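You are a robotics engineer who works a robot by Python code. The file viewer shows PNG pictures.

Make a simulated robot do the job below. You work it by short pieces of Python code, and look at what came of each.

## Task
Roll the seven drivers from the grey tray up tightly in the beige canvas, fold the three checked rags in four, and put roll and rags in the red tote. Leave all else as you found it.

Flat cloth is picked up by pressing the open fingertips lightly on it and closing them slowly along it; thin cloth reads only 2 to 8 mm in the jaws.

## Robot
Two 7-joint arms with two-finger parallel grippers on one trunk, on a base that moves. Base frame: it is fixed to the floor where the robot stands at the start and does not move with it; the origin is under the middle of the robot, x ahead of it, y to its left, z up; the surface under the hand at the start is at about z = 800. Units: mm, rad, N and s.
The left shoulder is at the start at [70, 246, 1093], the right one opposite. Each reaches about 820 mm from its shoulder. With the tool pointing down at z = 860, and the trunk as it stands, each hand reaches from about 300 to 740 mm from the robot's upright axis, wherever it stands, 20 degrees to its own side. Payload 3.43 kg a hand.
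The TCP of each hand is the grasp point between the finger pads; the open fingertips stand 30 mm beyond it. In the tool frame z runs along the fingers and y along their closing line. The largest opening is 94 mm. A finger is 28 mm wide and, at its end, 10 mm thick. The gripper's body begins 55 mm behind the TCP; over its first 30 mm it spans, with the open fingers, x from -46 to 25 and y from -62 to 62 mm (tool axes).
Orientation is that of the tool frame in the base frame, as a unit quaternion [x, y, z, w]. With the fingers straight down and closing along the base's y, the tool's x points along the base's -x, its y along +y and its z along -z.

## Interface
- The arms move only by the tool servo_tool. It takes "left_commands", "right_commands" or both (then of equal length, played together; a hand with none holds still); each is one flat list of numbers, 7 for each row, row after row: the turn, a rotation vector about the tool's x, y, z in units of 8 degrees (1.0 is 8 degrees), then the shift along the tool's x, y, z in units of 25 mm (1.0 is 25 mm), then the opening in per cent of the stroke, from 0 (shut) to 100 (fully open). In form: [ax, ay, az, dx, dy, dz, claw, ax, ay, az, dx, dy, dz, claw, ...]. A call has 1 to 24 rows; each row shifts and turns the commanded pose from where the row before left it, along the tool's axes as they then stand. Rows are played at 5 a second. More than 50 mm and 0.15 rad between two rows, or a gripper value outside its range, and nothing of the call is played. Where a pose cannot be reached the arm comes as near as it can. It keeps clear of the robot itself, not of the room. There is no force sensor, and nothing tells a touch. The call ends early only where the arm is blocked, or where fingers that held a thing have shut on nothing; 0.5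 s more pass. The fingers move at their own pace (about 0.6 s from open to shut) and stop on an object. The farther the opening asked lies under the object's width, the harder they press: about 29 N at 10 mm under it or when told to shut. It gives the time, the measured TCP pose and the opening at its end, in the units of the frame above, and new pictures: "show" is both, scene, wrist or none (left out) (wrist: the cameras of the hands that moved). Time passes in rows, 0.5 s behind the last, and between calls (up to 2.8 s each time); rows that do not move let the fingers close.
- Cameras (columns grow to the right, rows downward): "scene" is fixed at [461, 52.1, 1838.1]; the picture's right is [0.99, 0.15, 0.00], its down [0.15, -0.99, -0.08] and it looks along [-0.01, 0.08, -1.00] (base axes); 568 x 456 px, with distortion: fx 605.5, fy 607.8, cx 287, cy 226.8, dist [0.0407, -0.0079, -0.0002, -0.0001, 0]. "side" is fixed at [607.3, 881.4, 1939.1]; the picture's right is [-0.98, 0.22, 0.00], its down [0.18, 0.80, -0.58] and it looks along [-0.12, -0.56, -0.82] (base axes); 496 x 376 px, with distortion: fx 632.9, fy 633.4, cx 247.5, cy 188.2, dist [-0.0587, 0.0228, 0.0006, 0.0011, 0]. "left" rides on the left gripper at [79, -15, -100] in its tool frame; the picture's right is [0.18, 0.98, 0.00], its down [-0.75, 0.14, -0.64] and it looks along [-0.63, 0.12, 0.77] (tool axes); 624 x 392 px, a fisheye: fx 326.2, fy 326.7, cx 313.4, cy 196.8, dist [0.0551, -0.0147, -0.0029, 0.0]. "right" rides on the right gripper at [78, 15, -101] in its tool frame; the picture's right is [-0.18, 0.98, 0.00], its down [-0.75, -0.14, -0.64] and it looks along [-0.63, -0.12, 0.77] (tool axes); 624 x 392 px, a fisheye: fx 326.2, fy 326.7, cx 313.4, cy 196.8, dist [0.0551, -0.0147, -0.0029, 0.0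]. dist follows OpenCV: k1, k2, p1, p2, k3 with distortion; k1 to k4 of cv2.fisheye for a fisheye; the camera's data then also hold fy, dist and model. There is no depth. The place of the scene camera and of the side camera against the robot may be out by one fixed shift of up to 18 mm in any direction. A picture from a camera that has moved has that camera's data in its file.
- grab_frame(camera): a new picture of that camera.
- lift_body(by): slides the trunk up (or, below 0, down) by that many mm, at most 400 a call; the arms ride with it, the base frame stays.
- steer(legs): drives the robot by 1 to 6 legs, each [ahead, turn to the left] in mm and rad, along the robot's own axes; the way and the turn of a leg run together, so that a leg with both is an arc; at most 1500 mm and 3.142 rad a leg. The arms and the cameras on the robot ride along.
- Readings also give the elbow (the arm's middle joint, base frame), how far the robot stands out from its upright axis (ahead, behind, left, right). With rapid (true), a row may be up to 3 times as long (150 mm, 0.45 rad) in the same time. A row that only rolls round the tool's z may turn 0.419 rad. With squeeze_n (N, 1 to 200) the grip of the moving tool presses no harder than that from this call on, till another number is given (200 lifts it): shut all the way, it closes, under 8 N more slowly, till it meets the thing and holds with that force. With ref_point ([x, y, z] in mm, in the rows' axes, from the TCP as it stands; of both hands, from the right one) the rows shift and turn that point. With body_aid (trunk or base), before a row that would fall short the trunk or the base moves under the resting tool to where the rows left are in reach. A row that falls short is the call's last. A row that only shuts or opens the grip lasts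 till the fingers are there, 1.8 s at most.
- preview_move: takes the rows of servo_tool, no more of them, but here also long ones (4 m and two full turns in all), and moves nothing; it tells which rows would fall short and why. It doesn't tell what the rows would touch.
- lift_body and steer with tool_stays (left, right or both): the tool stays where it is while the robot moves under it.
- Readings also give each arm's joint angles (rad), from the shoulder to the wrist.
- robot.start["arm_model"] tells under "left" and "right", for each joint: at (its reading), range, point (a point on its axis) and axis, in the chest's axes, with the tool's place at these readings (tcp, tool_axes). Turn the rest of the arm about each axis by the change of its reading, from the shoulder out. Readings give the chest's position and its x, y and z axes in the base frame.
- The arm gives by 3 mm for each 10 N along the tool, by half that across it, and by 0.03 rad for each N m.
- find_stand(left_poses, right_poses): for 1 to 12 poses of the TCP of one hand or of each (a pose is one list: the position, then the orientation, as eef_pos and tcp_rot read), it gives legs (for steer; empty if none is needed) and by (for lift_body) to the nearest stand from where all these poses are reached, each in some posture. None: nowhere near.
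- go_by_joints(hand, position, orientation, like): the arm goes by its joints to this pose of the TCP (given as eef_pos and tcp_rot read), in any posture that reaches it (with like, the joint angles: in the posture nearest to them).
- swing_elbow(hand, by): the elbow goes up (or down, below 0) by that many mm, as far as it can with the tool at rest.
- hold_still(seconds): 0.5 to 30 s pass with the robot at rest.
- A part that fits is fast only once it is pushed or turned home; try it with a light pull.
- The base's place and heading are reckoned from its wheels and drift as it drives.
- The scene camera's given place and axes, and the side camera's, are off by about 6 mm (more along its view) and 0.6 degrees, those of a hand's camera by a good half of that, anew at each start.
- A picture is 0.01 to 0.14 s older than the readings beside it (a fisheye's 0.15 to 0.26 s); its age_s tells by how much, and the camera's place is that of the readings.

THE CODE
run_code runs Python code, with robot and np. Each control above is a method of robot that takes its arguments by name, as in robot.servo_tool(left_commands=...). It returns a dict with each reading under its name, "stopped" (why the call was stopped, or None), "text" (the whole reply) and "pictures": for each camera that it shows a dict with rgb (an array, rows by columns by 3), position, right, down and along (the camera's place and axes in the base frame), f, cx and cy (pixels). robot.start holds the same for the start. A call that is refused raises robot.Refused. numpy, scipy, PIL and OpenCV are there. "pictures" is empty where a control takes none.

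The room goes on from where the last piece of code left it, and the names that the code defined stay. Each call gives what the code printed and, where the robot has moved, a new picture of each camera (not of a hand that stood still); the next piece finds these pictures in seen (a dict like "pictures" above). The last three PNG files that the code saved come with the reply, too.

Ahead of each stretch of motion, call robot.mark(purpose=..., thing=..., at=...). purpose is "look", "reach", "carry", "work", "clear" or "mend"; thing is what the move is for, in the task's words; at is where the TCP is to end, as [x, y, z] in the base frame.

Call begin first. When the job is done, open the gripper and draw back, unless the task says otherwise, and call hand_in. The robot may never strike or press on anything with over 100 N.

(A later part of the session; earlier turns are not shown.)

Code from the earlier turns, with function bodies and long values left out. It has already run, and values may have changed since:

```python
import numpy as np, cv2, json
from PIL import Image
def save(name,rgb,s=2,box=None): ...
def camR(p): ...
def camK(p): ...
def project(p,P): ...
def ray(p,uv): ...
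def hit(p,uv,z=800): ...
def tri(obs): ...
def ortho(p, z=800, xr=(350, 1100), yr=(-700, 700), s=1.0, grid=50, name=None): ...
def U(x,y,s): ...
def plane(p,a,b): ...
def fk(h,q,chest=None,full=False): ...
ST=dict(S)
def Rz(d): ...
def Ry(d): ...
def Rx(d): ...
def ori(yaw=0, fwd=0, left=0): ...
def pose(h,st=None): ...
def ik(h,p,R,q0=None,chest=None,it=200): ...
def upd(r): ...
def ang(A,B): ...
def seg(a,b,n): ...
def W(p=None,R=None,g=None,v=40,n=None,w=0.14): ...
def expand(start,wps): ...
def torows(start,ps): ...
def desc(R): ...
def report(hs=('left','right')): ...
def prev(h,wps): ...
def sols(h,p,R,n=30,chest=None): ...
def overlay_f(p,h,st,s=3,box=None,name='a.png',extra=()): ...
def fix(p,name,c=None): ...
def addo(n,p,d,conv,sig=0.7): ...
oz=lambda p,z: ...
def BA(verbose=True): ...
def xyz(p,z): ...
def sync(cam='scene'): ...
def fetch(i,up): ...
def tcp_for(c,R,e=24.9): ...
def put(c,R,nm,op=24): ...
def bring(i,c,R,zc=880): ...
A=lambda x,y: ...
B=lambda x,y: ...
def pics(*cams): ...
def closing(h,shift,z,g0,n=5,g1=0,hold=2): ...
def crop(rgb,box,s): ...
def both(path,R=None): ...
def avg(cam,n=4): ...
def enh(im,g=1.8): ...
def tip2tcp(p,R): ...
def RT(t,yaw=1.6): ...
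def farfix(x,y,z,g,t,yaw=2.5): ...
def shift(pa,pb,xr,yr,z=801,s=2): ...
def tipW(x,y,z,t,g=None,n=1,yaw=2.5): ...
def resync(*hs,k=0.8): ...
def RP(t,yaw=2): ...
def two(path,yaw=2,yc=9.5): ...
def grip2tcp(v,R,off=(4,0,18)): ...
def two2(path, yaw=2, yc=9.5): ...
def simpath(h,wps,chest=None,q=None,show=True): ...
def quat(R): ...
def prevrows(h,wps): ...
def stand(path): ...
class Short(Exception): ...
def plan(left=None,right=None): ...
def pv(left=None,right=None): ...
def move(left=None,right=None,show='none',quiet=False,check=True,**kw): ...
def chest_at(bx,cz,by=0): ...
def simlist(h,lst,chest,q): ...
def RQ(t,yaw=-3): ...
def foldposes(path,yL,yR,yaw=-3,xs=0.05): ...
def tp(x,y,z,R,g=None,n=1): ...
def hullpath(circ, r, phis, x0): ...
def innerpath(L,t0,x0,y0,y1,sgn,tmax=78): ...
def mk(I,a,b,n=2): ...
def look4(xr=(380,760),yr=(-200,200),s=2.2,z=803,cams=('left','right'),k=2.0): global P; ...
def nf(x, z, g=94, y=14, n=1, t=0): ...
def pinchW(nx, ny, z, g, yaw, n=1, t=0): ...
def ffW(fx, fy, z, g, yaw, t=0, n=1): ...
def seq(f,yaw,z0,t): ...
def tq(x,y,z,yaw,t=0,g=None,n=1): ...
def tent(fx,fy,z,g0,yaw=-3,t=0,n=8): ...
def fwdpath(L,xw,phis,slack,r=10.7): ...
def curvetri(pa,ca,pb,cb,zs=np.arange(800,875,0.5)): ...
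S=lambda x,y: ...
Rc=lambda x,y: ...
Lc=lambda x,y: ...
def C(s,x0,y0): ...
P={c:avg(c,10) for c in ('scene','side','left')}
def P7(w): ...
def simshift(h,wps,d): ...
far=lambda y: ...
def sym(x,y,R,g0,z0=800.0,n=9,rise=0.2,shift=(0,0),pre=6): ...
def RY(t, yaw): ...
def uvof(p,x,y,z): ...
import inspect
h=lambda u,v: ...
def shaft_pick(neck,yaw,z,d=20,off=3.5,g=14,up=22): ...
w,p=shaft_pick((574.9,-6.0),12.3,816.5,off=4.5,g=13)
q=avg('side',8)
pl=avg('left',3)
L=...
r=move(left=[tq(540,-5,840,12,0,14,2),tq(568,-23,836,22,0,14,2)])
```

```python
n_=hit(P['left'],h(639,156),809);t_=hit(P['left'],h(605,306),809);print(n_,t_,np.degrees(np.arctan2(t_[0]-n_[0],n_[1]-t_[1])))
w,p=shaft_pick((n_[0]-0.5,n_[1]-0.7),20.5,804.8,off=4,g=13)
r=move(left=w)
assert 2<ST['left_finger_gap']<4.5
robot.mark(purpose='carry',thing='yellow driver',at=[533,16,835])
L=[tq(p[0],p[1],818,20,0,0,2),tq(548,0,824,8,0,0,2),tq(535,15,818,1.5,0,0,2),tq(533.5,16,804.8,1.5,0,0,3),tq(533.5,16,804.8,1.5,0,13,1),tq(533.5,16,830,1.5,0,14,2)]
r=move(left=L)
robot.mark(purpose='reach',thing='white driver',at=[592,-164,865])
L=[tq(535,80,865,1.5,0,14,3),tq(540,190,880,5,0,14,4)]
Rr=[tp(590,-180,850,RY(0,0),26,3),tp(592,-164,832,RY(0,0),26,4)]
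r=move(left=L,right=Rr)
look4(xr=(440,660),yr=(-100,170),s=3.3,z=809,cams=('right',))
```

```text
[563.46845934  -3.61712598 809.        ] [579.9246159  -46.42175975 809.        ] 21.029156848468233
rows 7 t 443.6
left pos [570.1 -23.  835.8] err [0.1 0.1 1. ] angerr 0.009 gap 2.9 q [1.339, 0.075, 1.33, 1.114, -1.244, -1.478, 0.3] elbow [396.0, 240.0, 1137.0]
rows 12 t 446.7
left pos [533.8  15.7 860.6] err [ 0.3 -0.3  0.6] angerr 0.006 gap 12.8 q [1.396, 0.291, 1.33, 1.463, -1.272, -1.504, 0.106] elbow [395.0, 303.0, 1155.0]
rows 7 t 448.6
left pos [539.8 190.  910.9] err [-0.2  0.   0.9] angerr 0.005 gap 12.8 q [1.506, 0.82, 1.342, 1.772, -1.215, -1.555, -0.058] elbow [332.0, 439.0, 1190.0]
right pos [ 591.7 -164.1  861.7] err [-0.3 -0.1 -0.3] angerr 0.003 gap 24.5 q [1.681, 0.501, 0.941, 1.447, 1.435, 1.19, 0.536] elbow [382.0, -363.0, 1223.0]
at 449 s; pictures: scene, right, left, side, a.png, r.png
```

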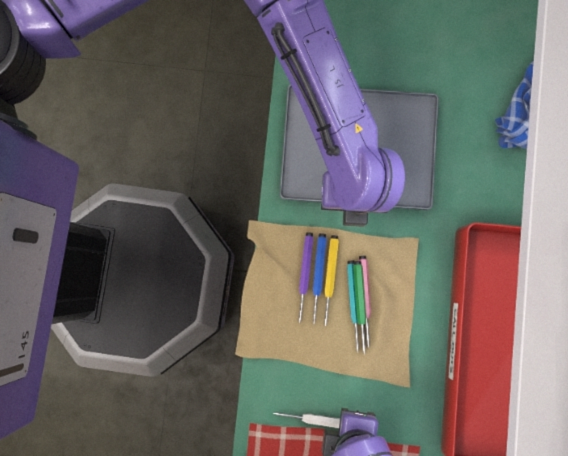

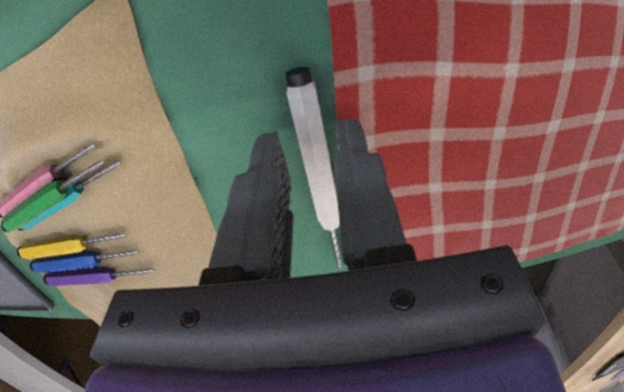

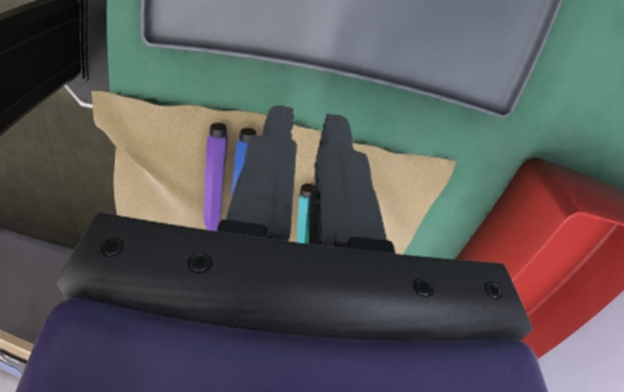

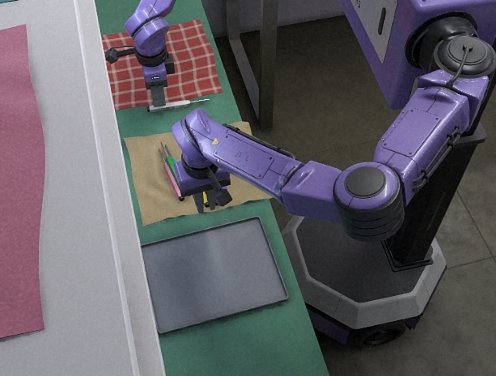

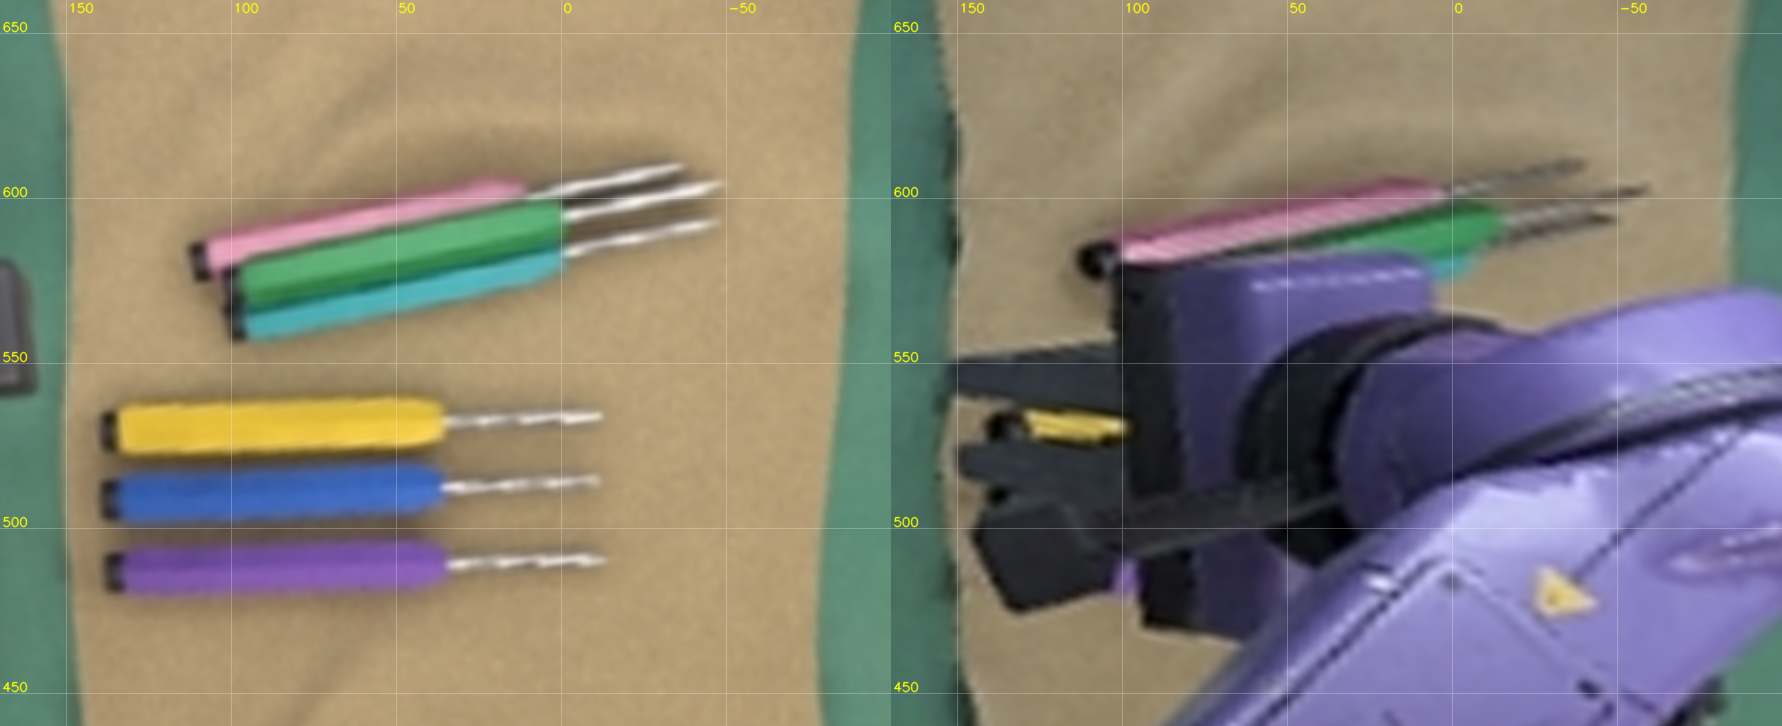

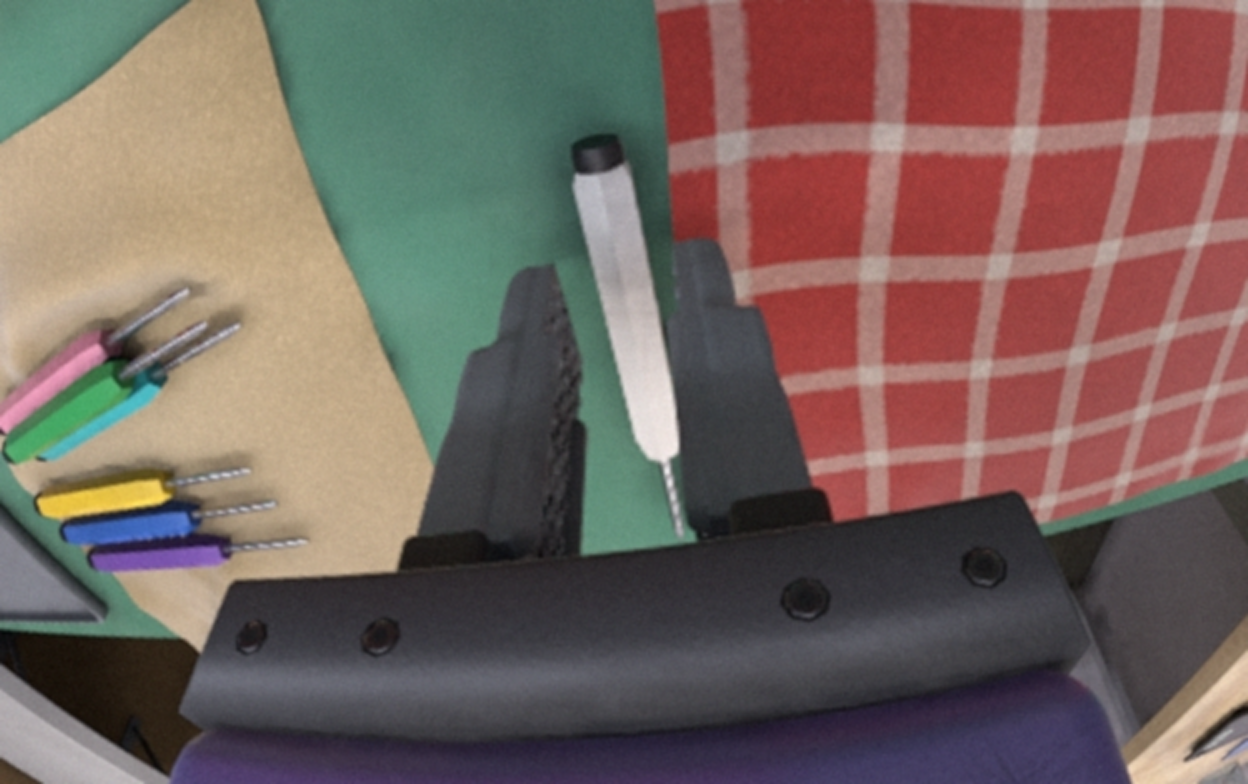

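```python
print(hit(P['right'],h(597,153),807),hit(P['right'],h(664,460),807),hit(P['right'],h(681,535),807))
Rq=RY(0,0)
r=move(right=[tp(592,-163.7,812,Rq,24,2),tp(592,-163.7,803.3,Rq,24,2),tp(592,-163.7,803.3,Rq,6,2),W(n=1)])
robot.mark(purpose='carry',thing='white driver',at=[503,-41,836])
Rr=[tp(592,-163,822,Rq,6,2),tp(570,-130,838,RY(0,-30),6,3),tp(530,-75,838,RY(0,-65),6,3),tp(504,-42,826,RY(0,-88.2),6,3)]
print(pv(None,Rr))
r=move(right=Rr)
look4(xr=(440,660),yr=(-100,170),s=3.3,z=829,cams=('right',))
```

```text
[ 618.75443087 -161.56531605  807.        ] [ 513.57957873 -161.20287877  807.        ] [ 472.32115729 -161.45986241  807.        ]
rows 7 t 450.7
right pos [ 592.2 -163.9  833. ] err [ 0.2 -0.2 -0.3] angerr 0.003 gap 15.0 q [1.614, 0.473, 0.939, 1.389, 1.429, 1.147, 0.541] elbow [386.0, -356.0, 1206.0]
every row is in reach
rows 14 t 454.1
right pos [504.1 -42.1 855.7] err [ 0.1 -0.1 -0.3] angerr 0.009 gap 15.0 q [1.607, 0.335, 1.056, 1.646, 1.222, 1.262, 2.485] elbow [399.0, -316.0, 1207.0]
at 454 s; pictures: scene, right, side, a.png, r.png
```

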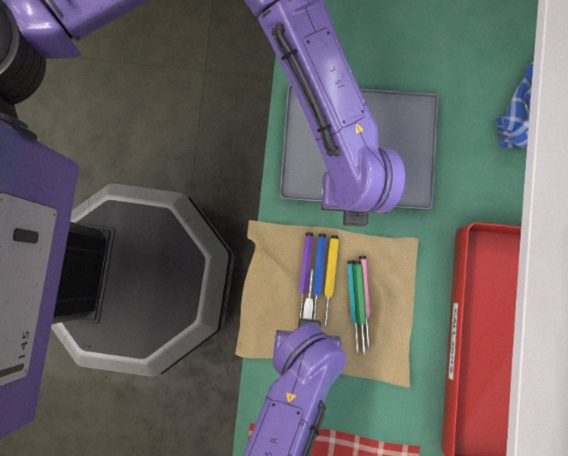

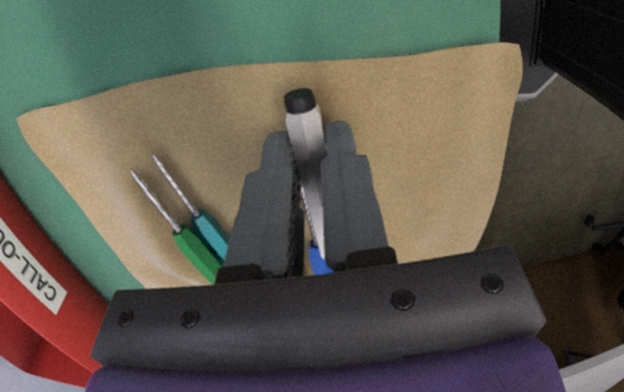

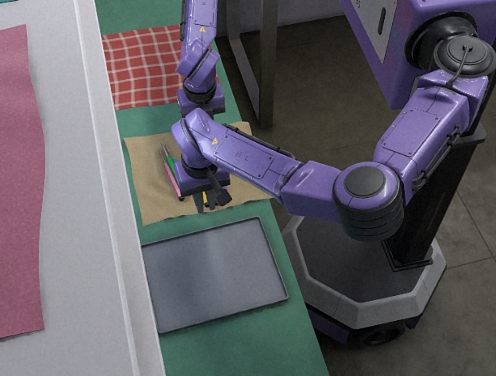

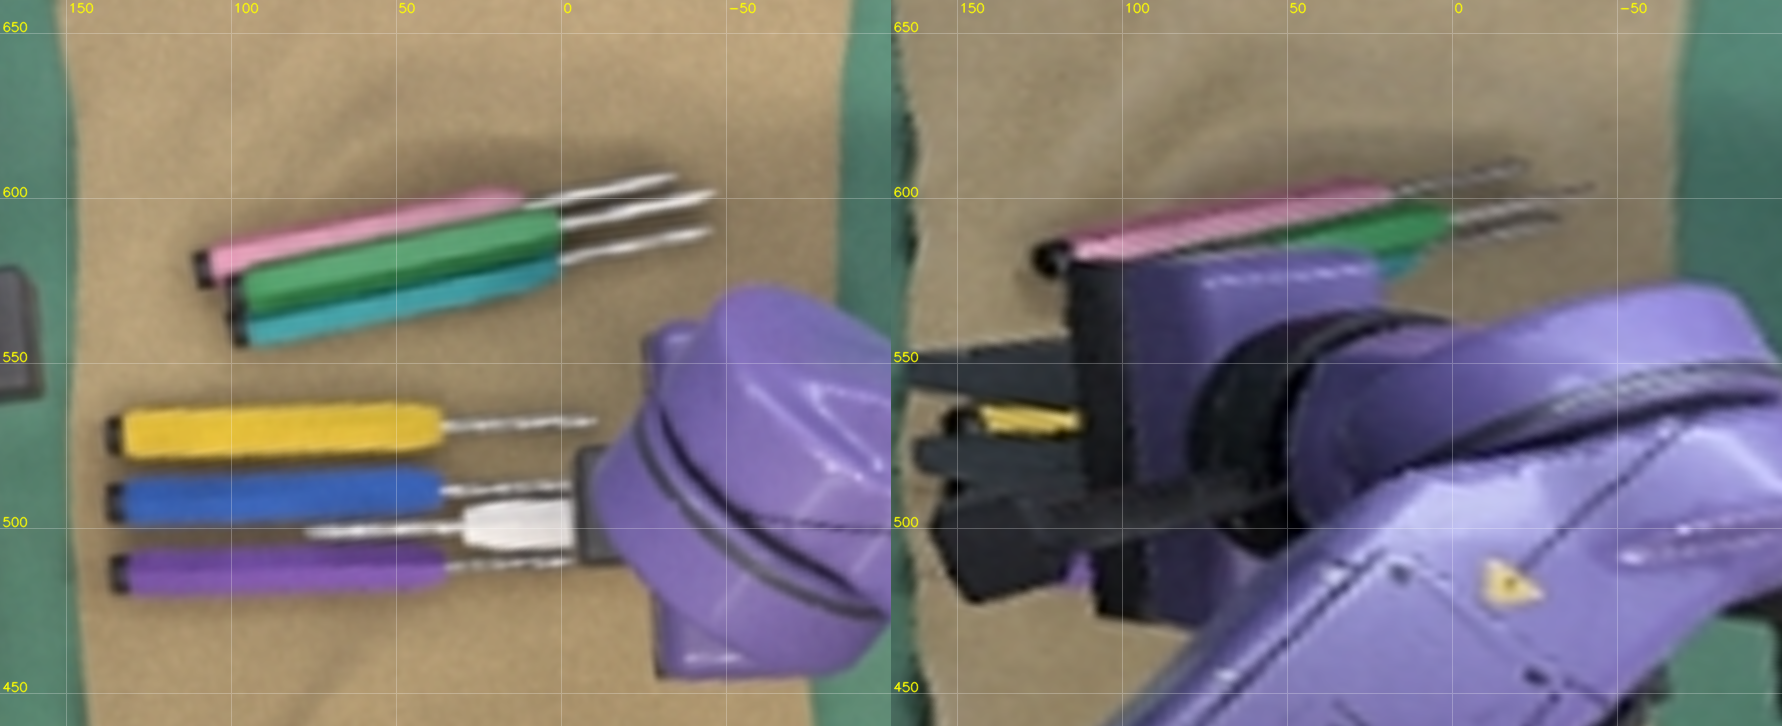

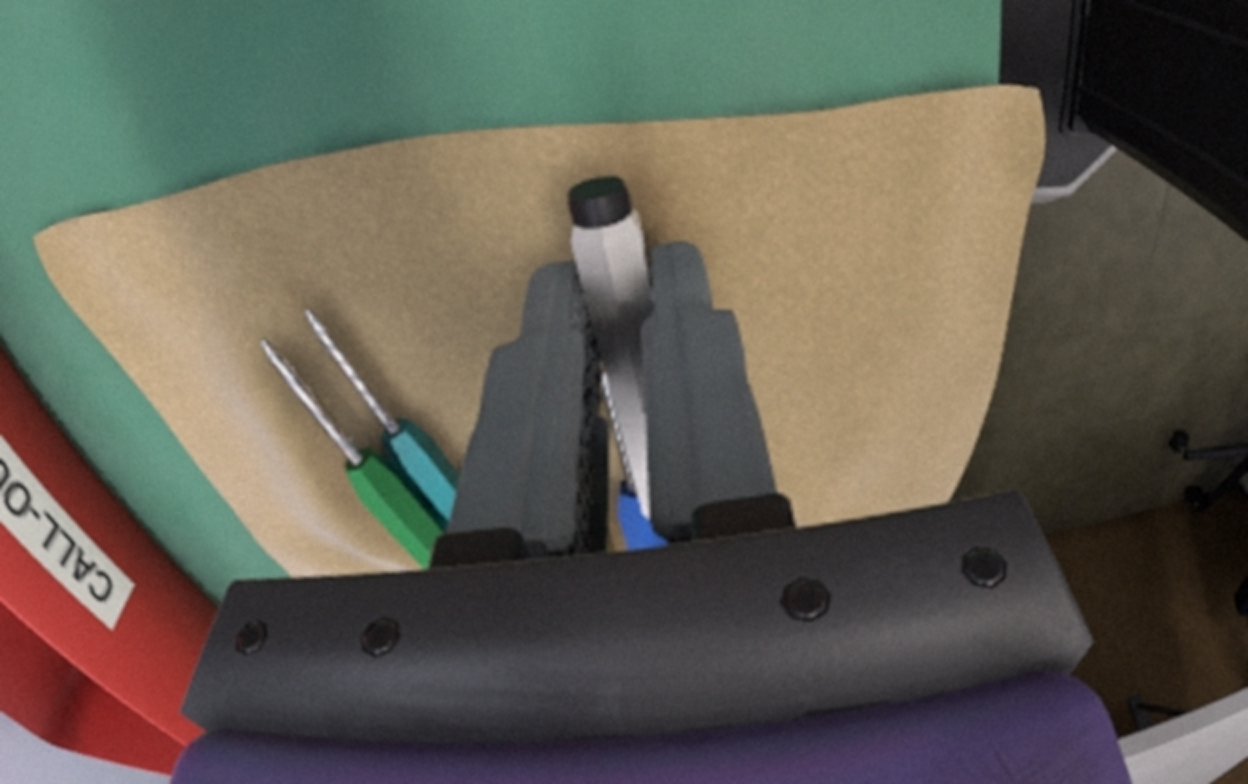

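```python
Rw=RY(0,-88.2)
r=move(right=[tp(504,-38,812,Rw,6,2),tp(504,-38,805.3,Rw,6,2),tp(504,-38,805.3,Rw,23,2),tp(504,-38,828,Rw,24,2)])
robot.mark(purpose='reach',thing='green driver',at=[578,72,868])
Rg=RY(0,-78)
r=move(right=[tp(535,10,846,RY(0,-84),24,3),tp(578,71,838,Rg,24,3)],left=[tq(540,225,885,5,0,14,3),tq(540,260,885,8,0,14,3)])
look4(xr=(440,660),yr=(-100,170),s=3.3,z=812,cams=('right',))
```

```text
rows 8 t 456.2
right pos [503.8 -38.2 857.4] err [-0.2 -0.2 -0.6] angerr 0.009 gap 22.6 q [1.607, 0.325, 1.061, 1.639, 1.222, 1.271, 2.485] elbow [399.0, -313.0, 1207.0]
rows 6 t 458.2
left pos [539.7 259.5 915.5] err [-0.3 -0.5  0.5] angerr 0.008 gap 12.8 q [1.525, 0.991, 1.335, 1.787, -1.189, -1.56, -0.164] elbow [296.0, 474.0, 1194.0]
right pos [577.5  70.7 866.8] err [-0.5 -0.3 -1.2] angerr 0.004 gap 22.6 q [1.504, -0.113, 1.134, 0.967, 1.368, 1.403, 2.018] elbow [399.0, -186.0, 1178.0]
at 458 s; pictures: scene, right, left, side, a.png, r.png
```

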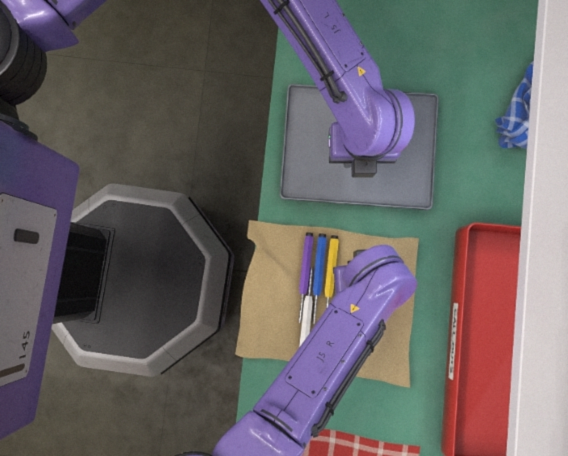

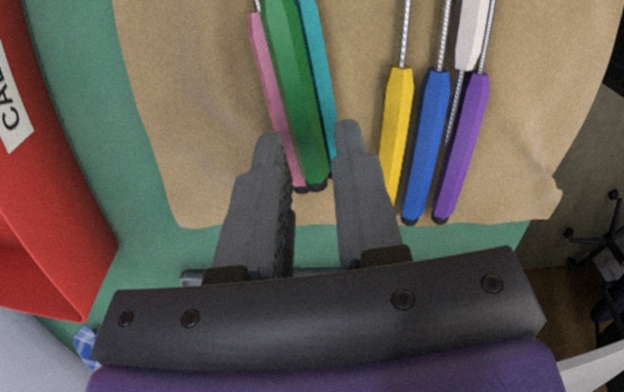

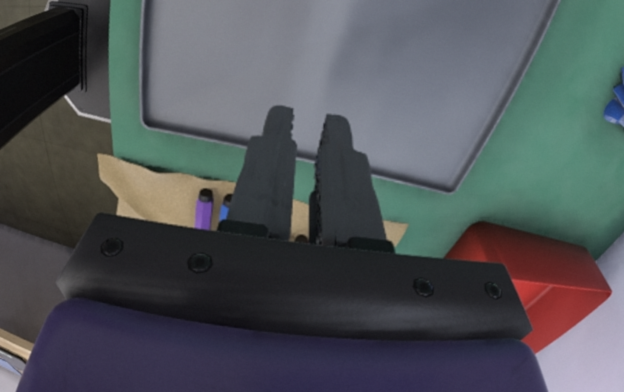

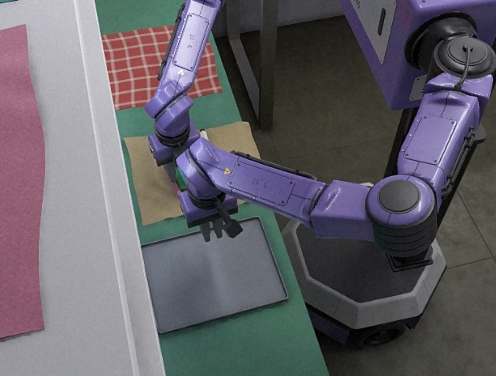

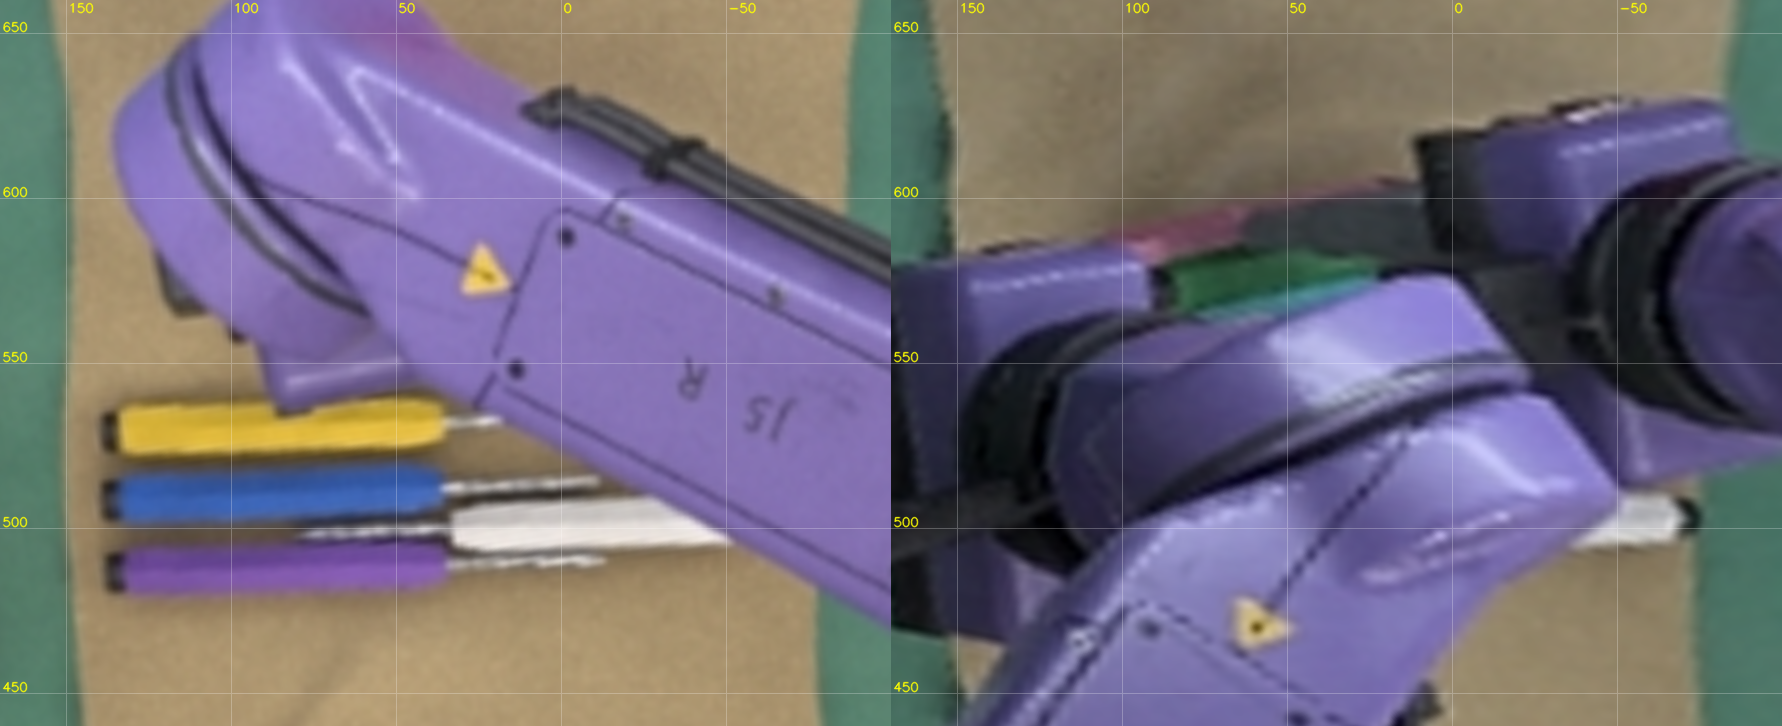

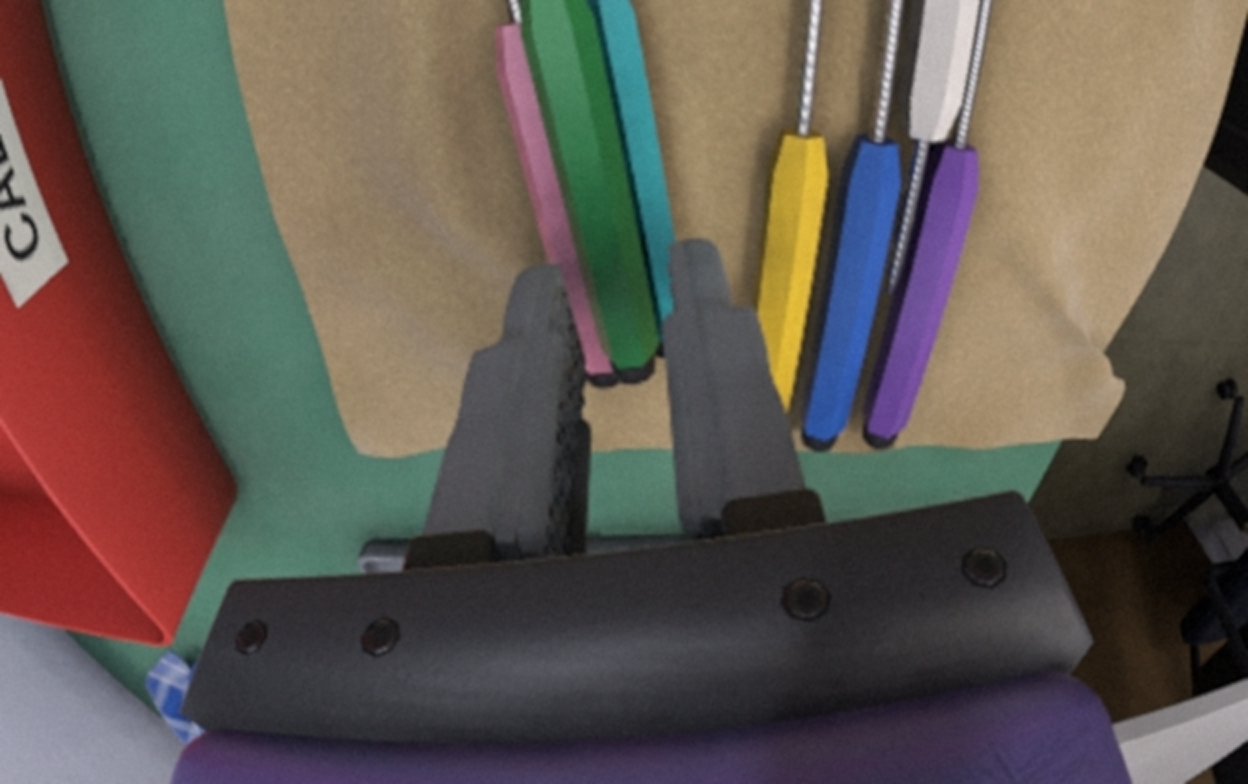

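```python
r=move(right=[tp(578.3,71.5,826,Rg,23,1),tp(578.3,71.5,819.3,Rg,23,2),tp(578.3,71.5,819.3,Rg,6,2),W(n=1)])
assert 12<ST['right_finger_gap']<18
robot.mark(purpose='carry',thing='green driver',at=[525,-38,858])
Rr=[tp(578,71,838,Rg,6,2)]
for f in np.linspace(0,1,10)[1:]:
    s=f*f*(3-2*f)
    Rr.append(W(tip2tcp([578+(525-578)*s,71+(-38-71)*s,844-14*f**3],RY(0,-78+169.8*f)),RY(0,-78+169.8*f),6,n=1,w=0.36))
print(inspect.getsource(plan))
```

```text
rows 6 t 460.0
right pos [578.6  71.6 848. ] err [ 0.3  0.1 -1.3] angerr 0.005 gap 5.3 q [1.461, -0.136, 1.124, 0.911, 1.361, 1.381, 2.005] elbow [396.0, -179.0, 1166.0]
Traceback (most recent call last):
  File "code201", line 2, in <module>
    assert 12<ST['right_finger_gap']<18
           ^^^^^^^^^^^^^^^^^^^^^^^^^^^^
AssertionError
at 460 s; pictures: scene, right, side
```

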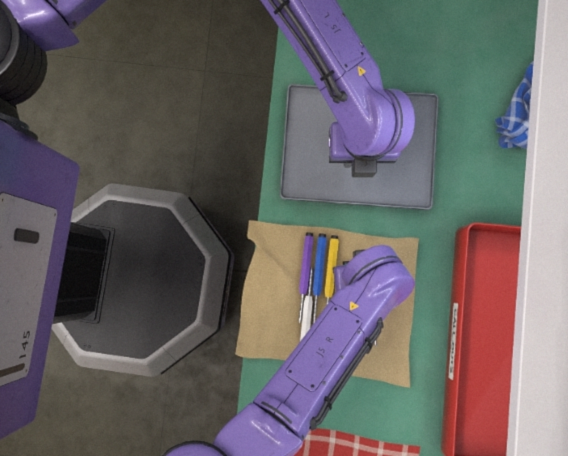

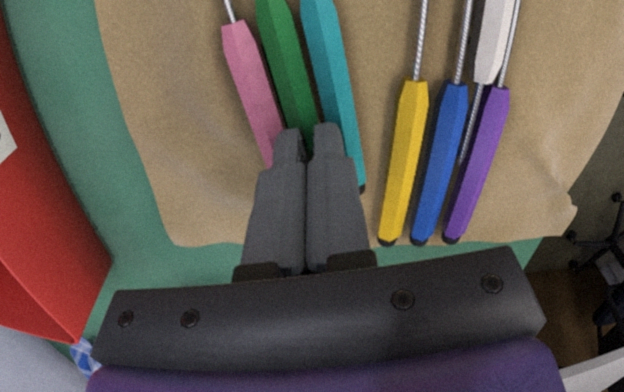

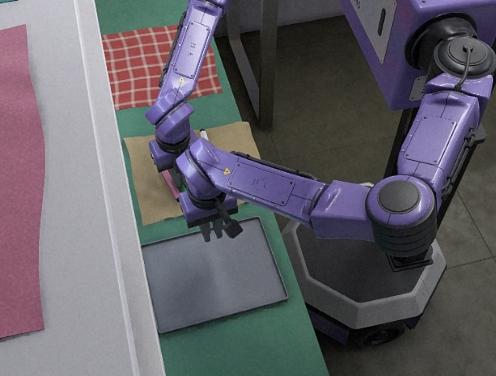

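```python
look4(xr=(440,660),yr=(-100,170),s=3.3,z=809,cams=('right',))
```

```text
at 460 s; pictures: a.png, r.png
```

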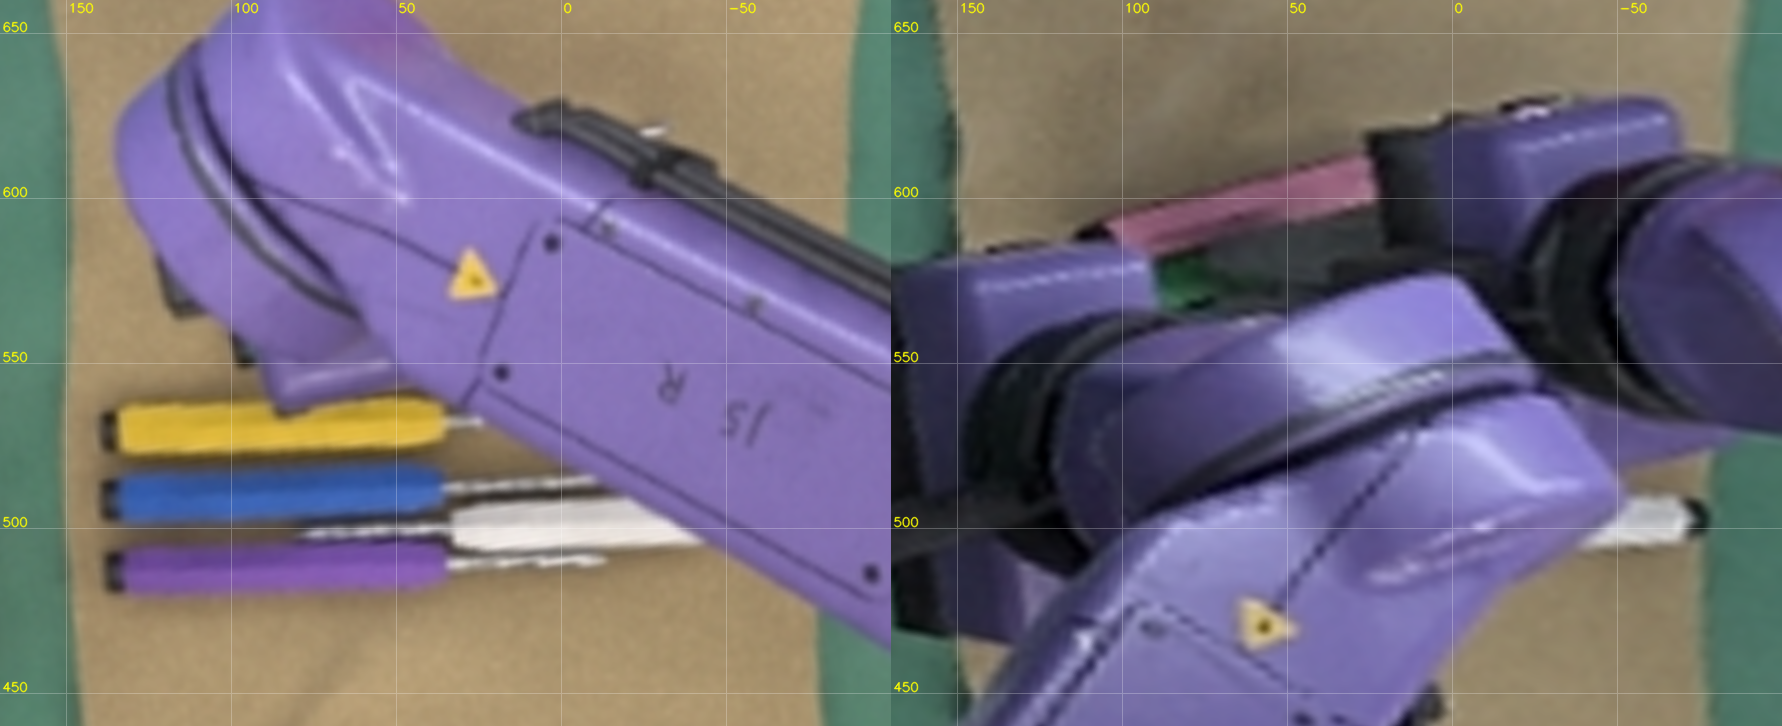

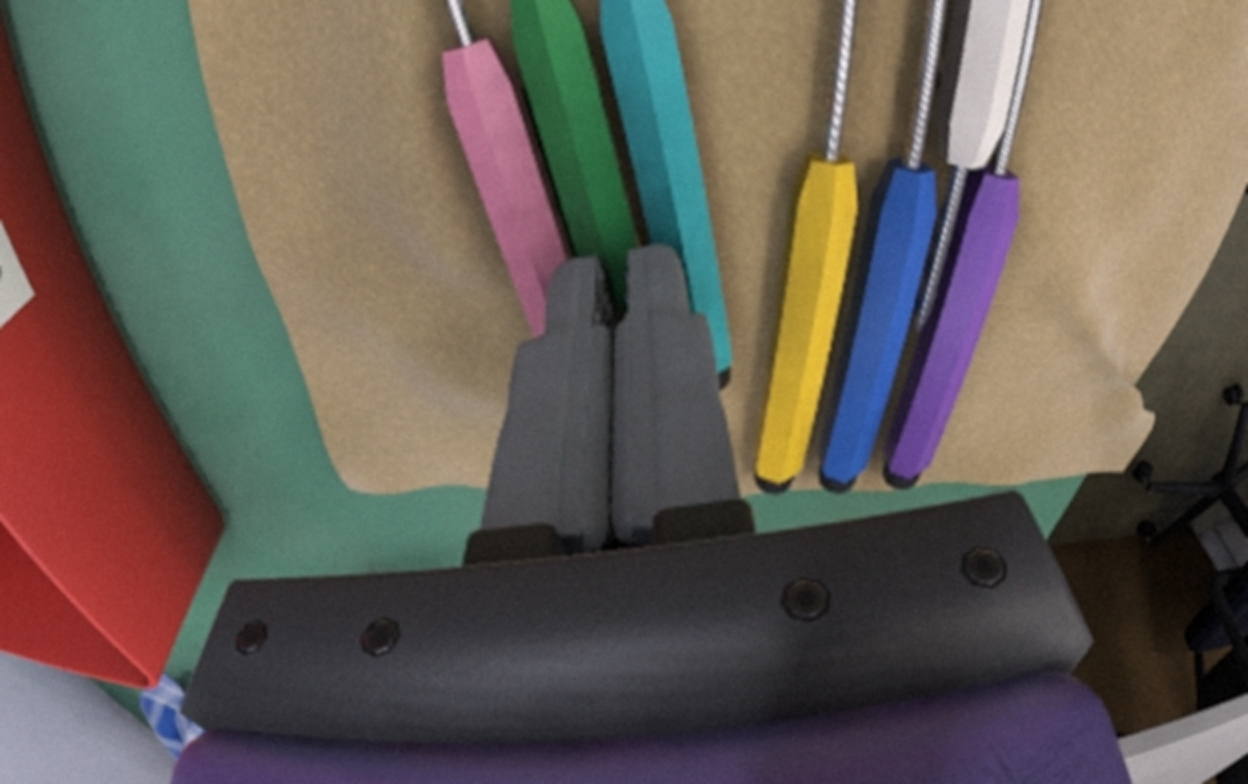

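```python
print(hit(P['right'],h(546,2),809),hit(P['right'],h(606,250),809),hit(P['right'],h(468,46),809))
robot.mark(purpose='mend',thing='green driver',at=[597,-20,866])
r=move(right=[tp(579,68,834,Rg,12,2),tp(588,20,840,Rg,14,2),tp(596,-20,836,Rg,14,2)])
look4(xr=(440,660),yr=(-100,170),s=3.3,z=809,cams=('right',))
```

```text
[594.81214752   7.5921528  809.        ] [582.65354755  63.39613127 809.        ] [610.96254287  16.06772141 809.        ]
rows 6 t 461.7
right pos [596.3 -20.  865.1] err [ 0.3  0.  -0.9] angerr 0.002 gap 12.3 q [1.552, 0.138, 1.098, 1.169, 1.375, 1.335, 1.981] elbow [406.0, -259.0, 1194.0]
at 462 s; pictures: scene, right, side, a.png, r.png
```

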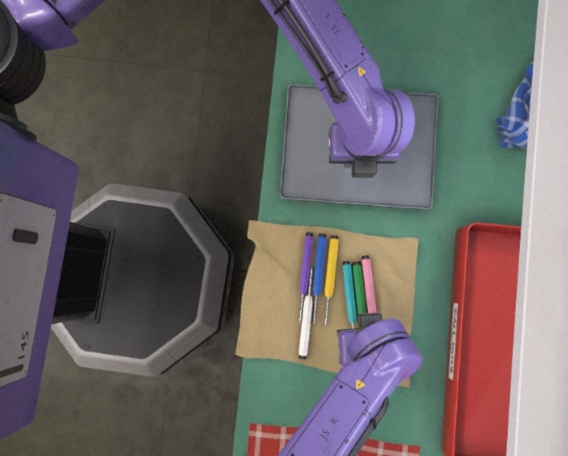

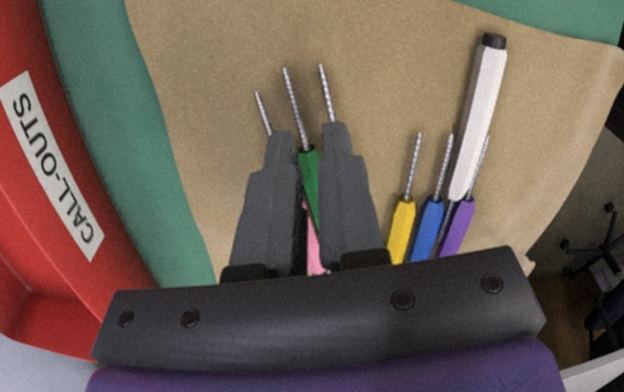

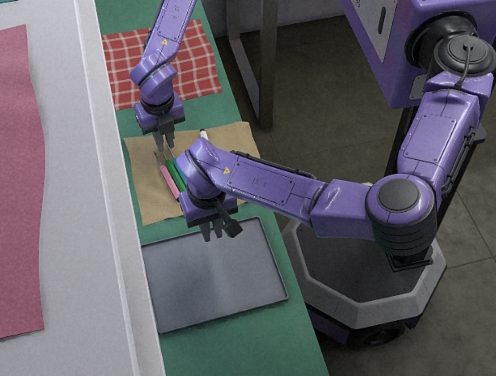

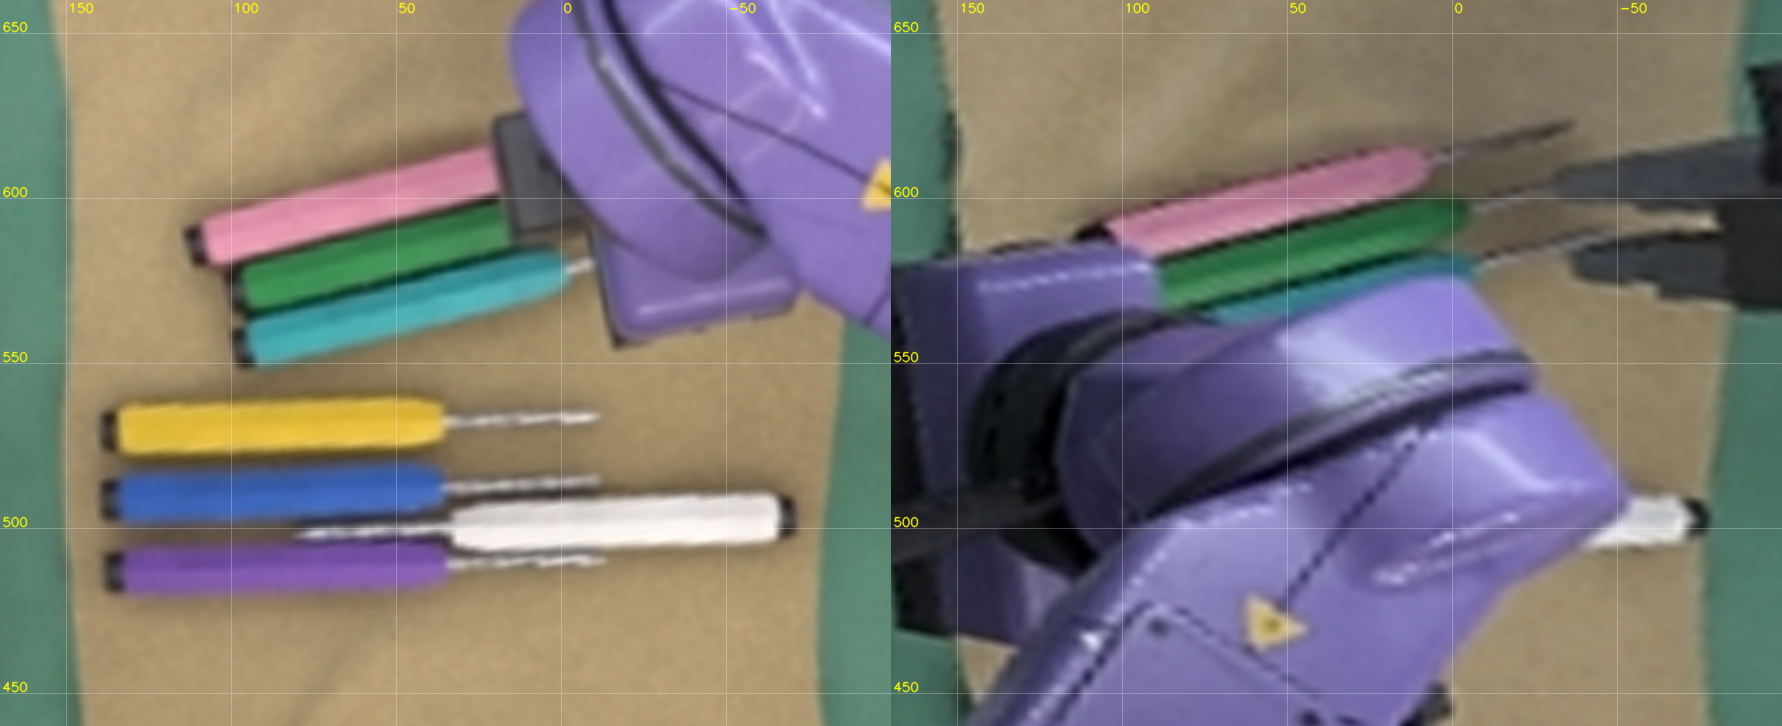

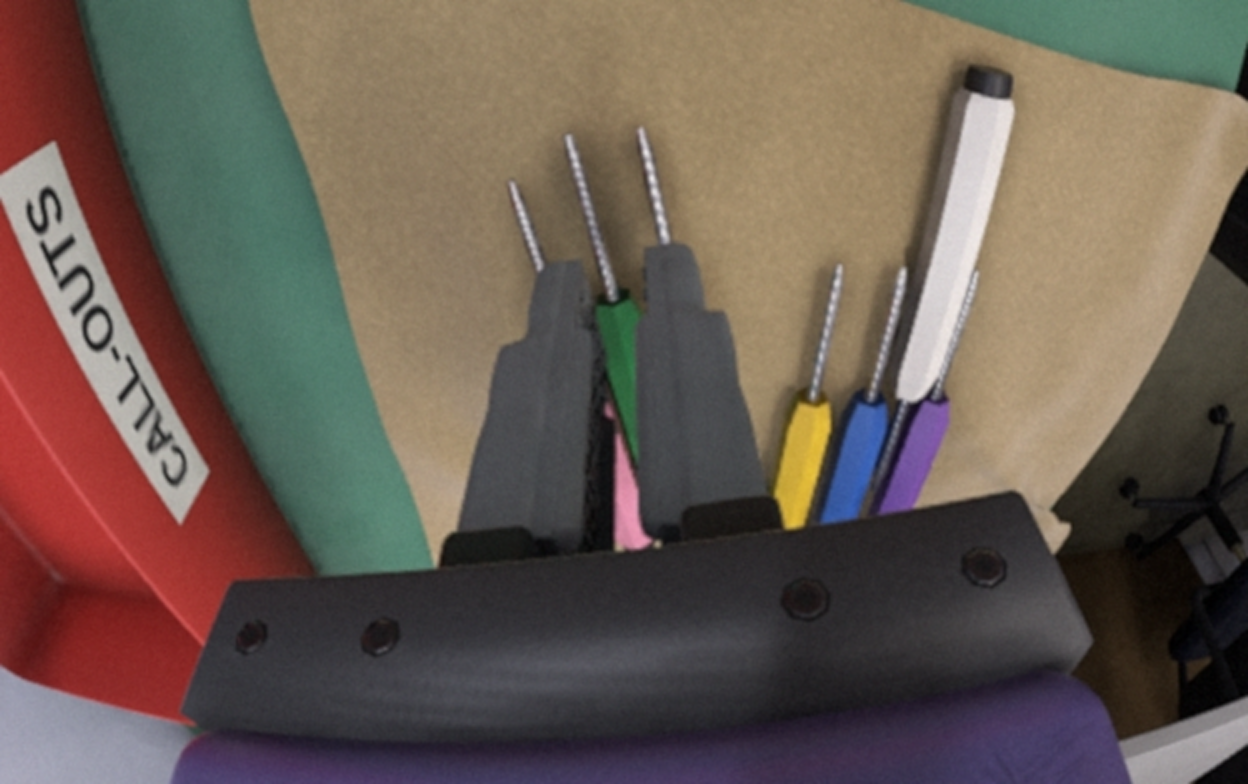

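```python
pr=P['right']
for k,uv in dict(gn=(613,297),gt=(569,136),tt=(641,128),tm=(665,243),kt=(513,182),km=(541,269),yn=(814,398),yt=(839,266),bt=(903,268),pt=(976,272),wc=(988,80)).items(): print(k,np.round(hit(pr,h(*uv),809),1))
# fingertip check
R_=pose('right')[1];p_=pose('right')[0]
for s in (-1,1):
    q_=p_+R_@np.array([9,s*6.15,30]);print(s,np.round(project(pr,q_)[0]*2+0.5))
```

```text
gn [598.7  -4.8 809. ]
gt [609.6 -50.1 809. ]
tt [592.5 -52.3 809. ]
tm [585.3 -21.6 809. ]
kt [623.9 -38.2 809. ]
km [618.  -13.3 809. ]
yn [535.2  30.  809. ]
yt [537.3 -17.  809. ]
bt [518.3 -17.7 809. ]
pt [494.7 -18.2 809. ]
wc [507.5 -72.8 809. ]
-1 [587. 270.]
1 [642. 261.]
at 462 s; pictures: none, as the robot has not moved
```

```python
Rg=RY(0,-76.5)
robot.mark(purpose='reach',thing='green driver',at=[601,-21,835])
r=move(right=[tp(601,-21,820,Rg,9,2),tp(601.1,-21,805.3,Rg,9,3),tp(601.1,-21,805.3,Rg,0,1),W(n=1)],show='wrist')
save('r.png',r['pictures']['right']['rgb'],2)
```

```text
rows 7 t 463.7
right pos [600.8 -21.4 835.5] err [-0.3 -0.4  0.2] angerr 0.003 gap 2.9 q [1.482, 0.105, 1.089, 1.075, 1.375, 1.299, 1.923] elbow [405.0, -249.0, 1173.0]
at 464 s; pictures: scene, right, side, r.png
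```

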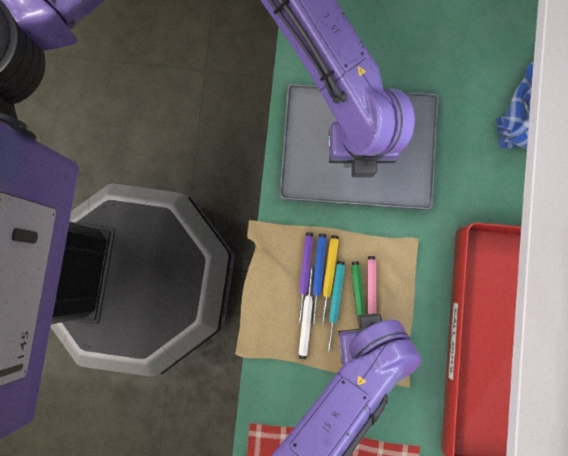

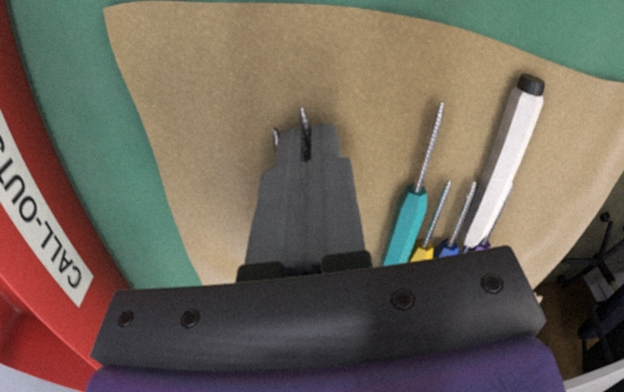

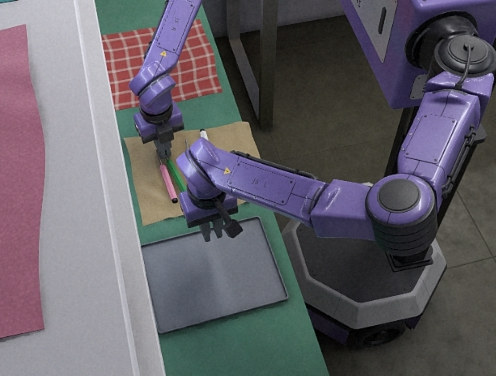

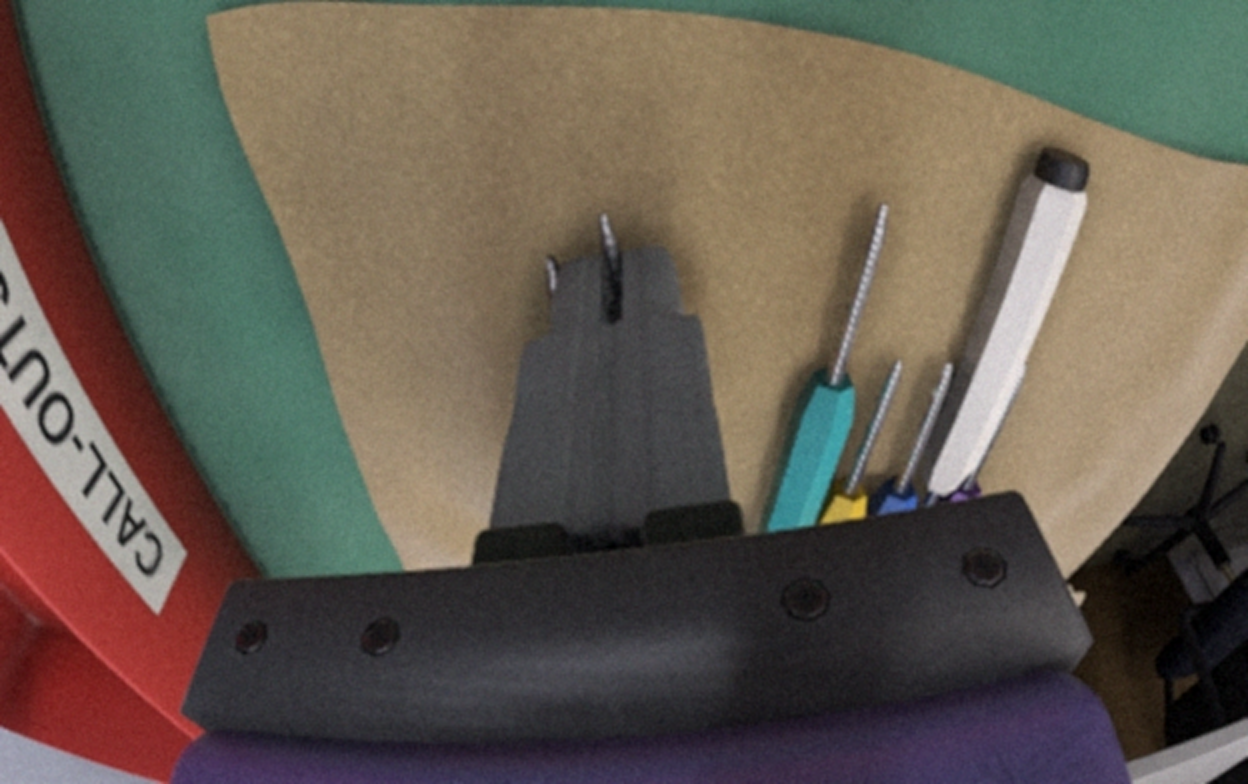

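```python
def Rx(d):
    a=np.radians(d);return np.array([[1,0,0],[0,np.cos(a),-np.sin(a)],[0,np.sin(a),np.cos(a)]])
robot.mark(purpose='carry',thing='green driver',at=[522,55,858])
Rr=[tp(601,-21,826,Rg,0,2)]
for f in np.linspace(0,1,10)[1:]:
    s=f*f*(3-2*f);R_=RY(0,-76.5+168.3*f)
    Rr.append(W(tip2tcp([601+(522-601)*s,-21+(55.4+21)*s,838-6*f**3],R_),R_,0,n=1,w=0.36))
ps,n=plan(None,Rr);print(n)
print(pv(None,Rr))
```

```text
11
every row is in reach
at 464 s; pictures: scene, side
```

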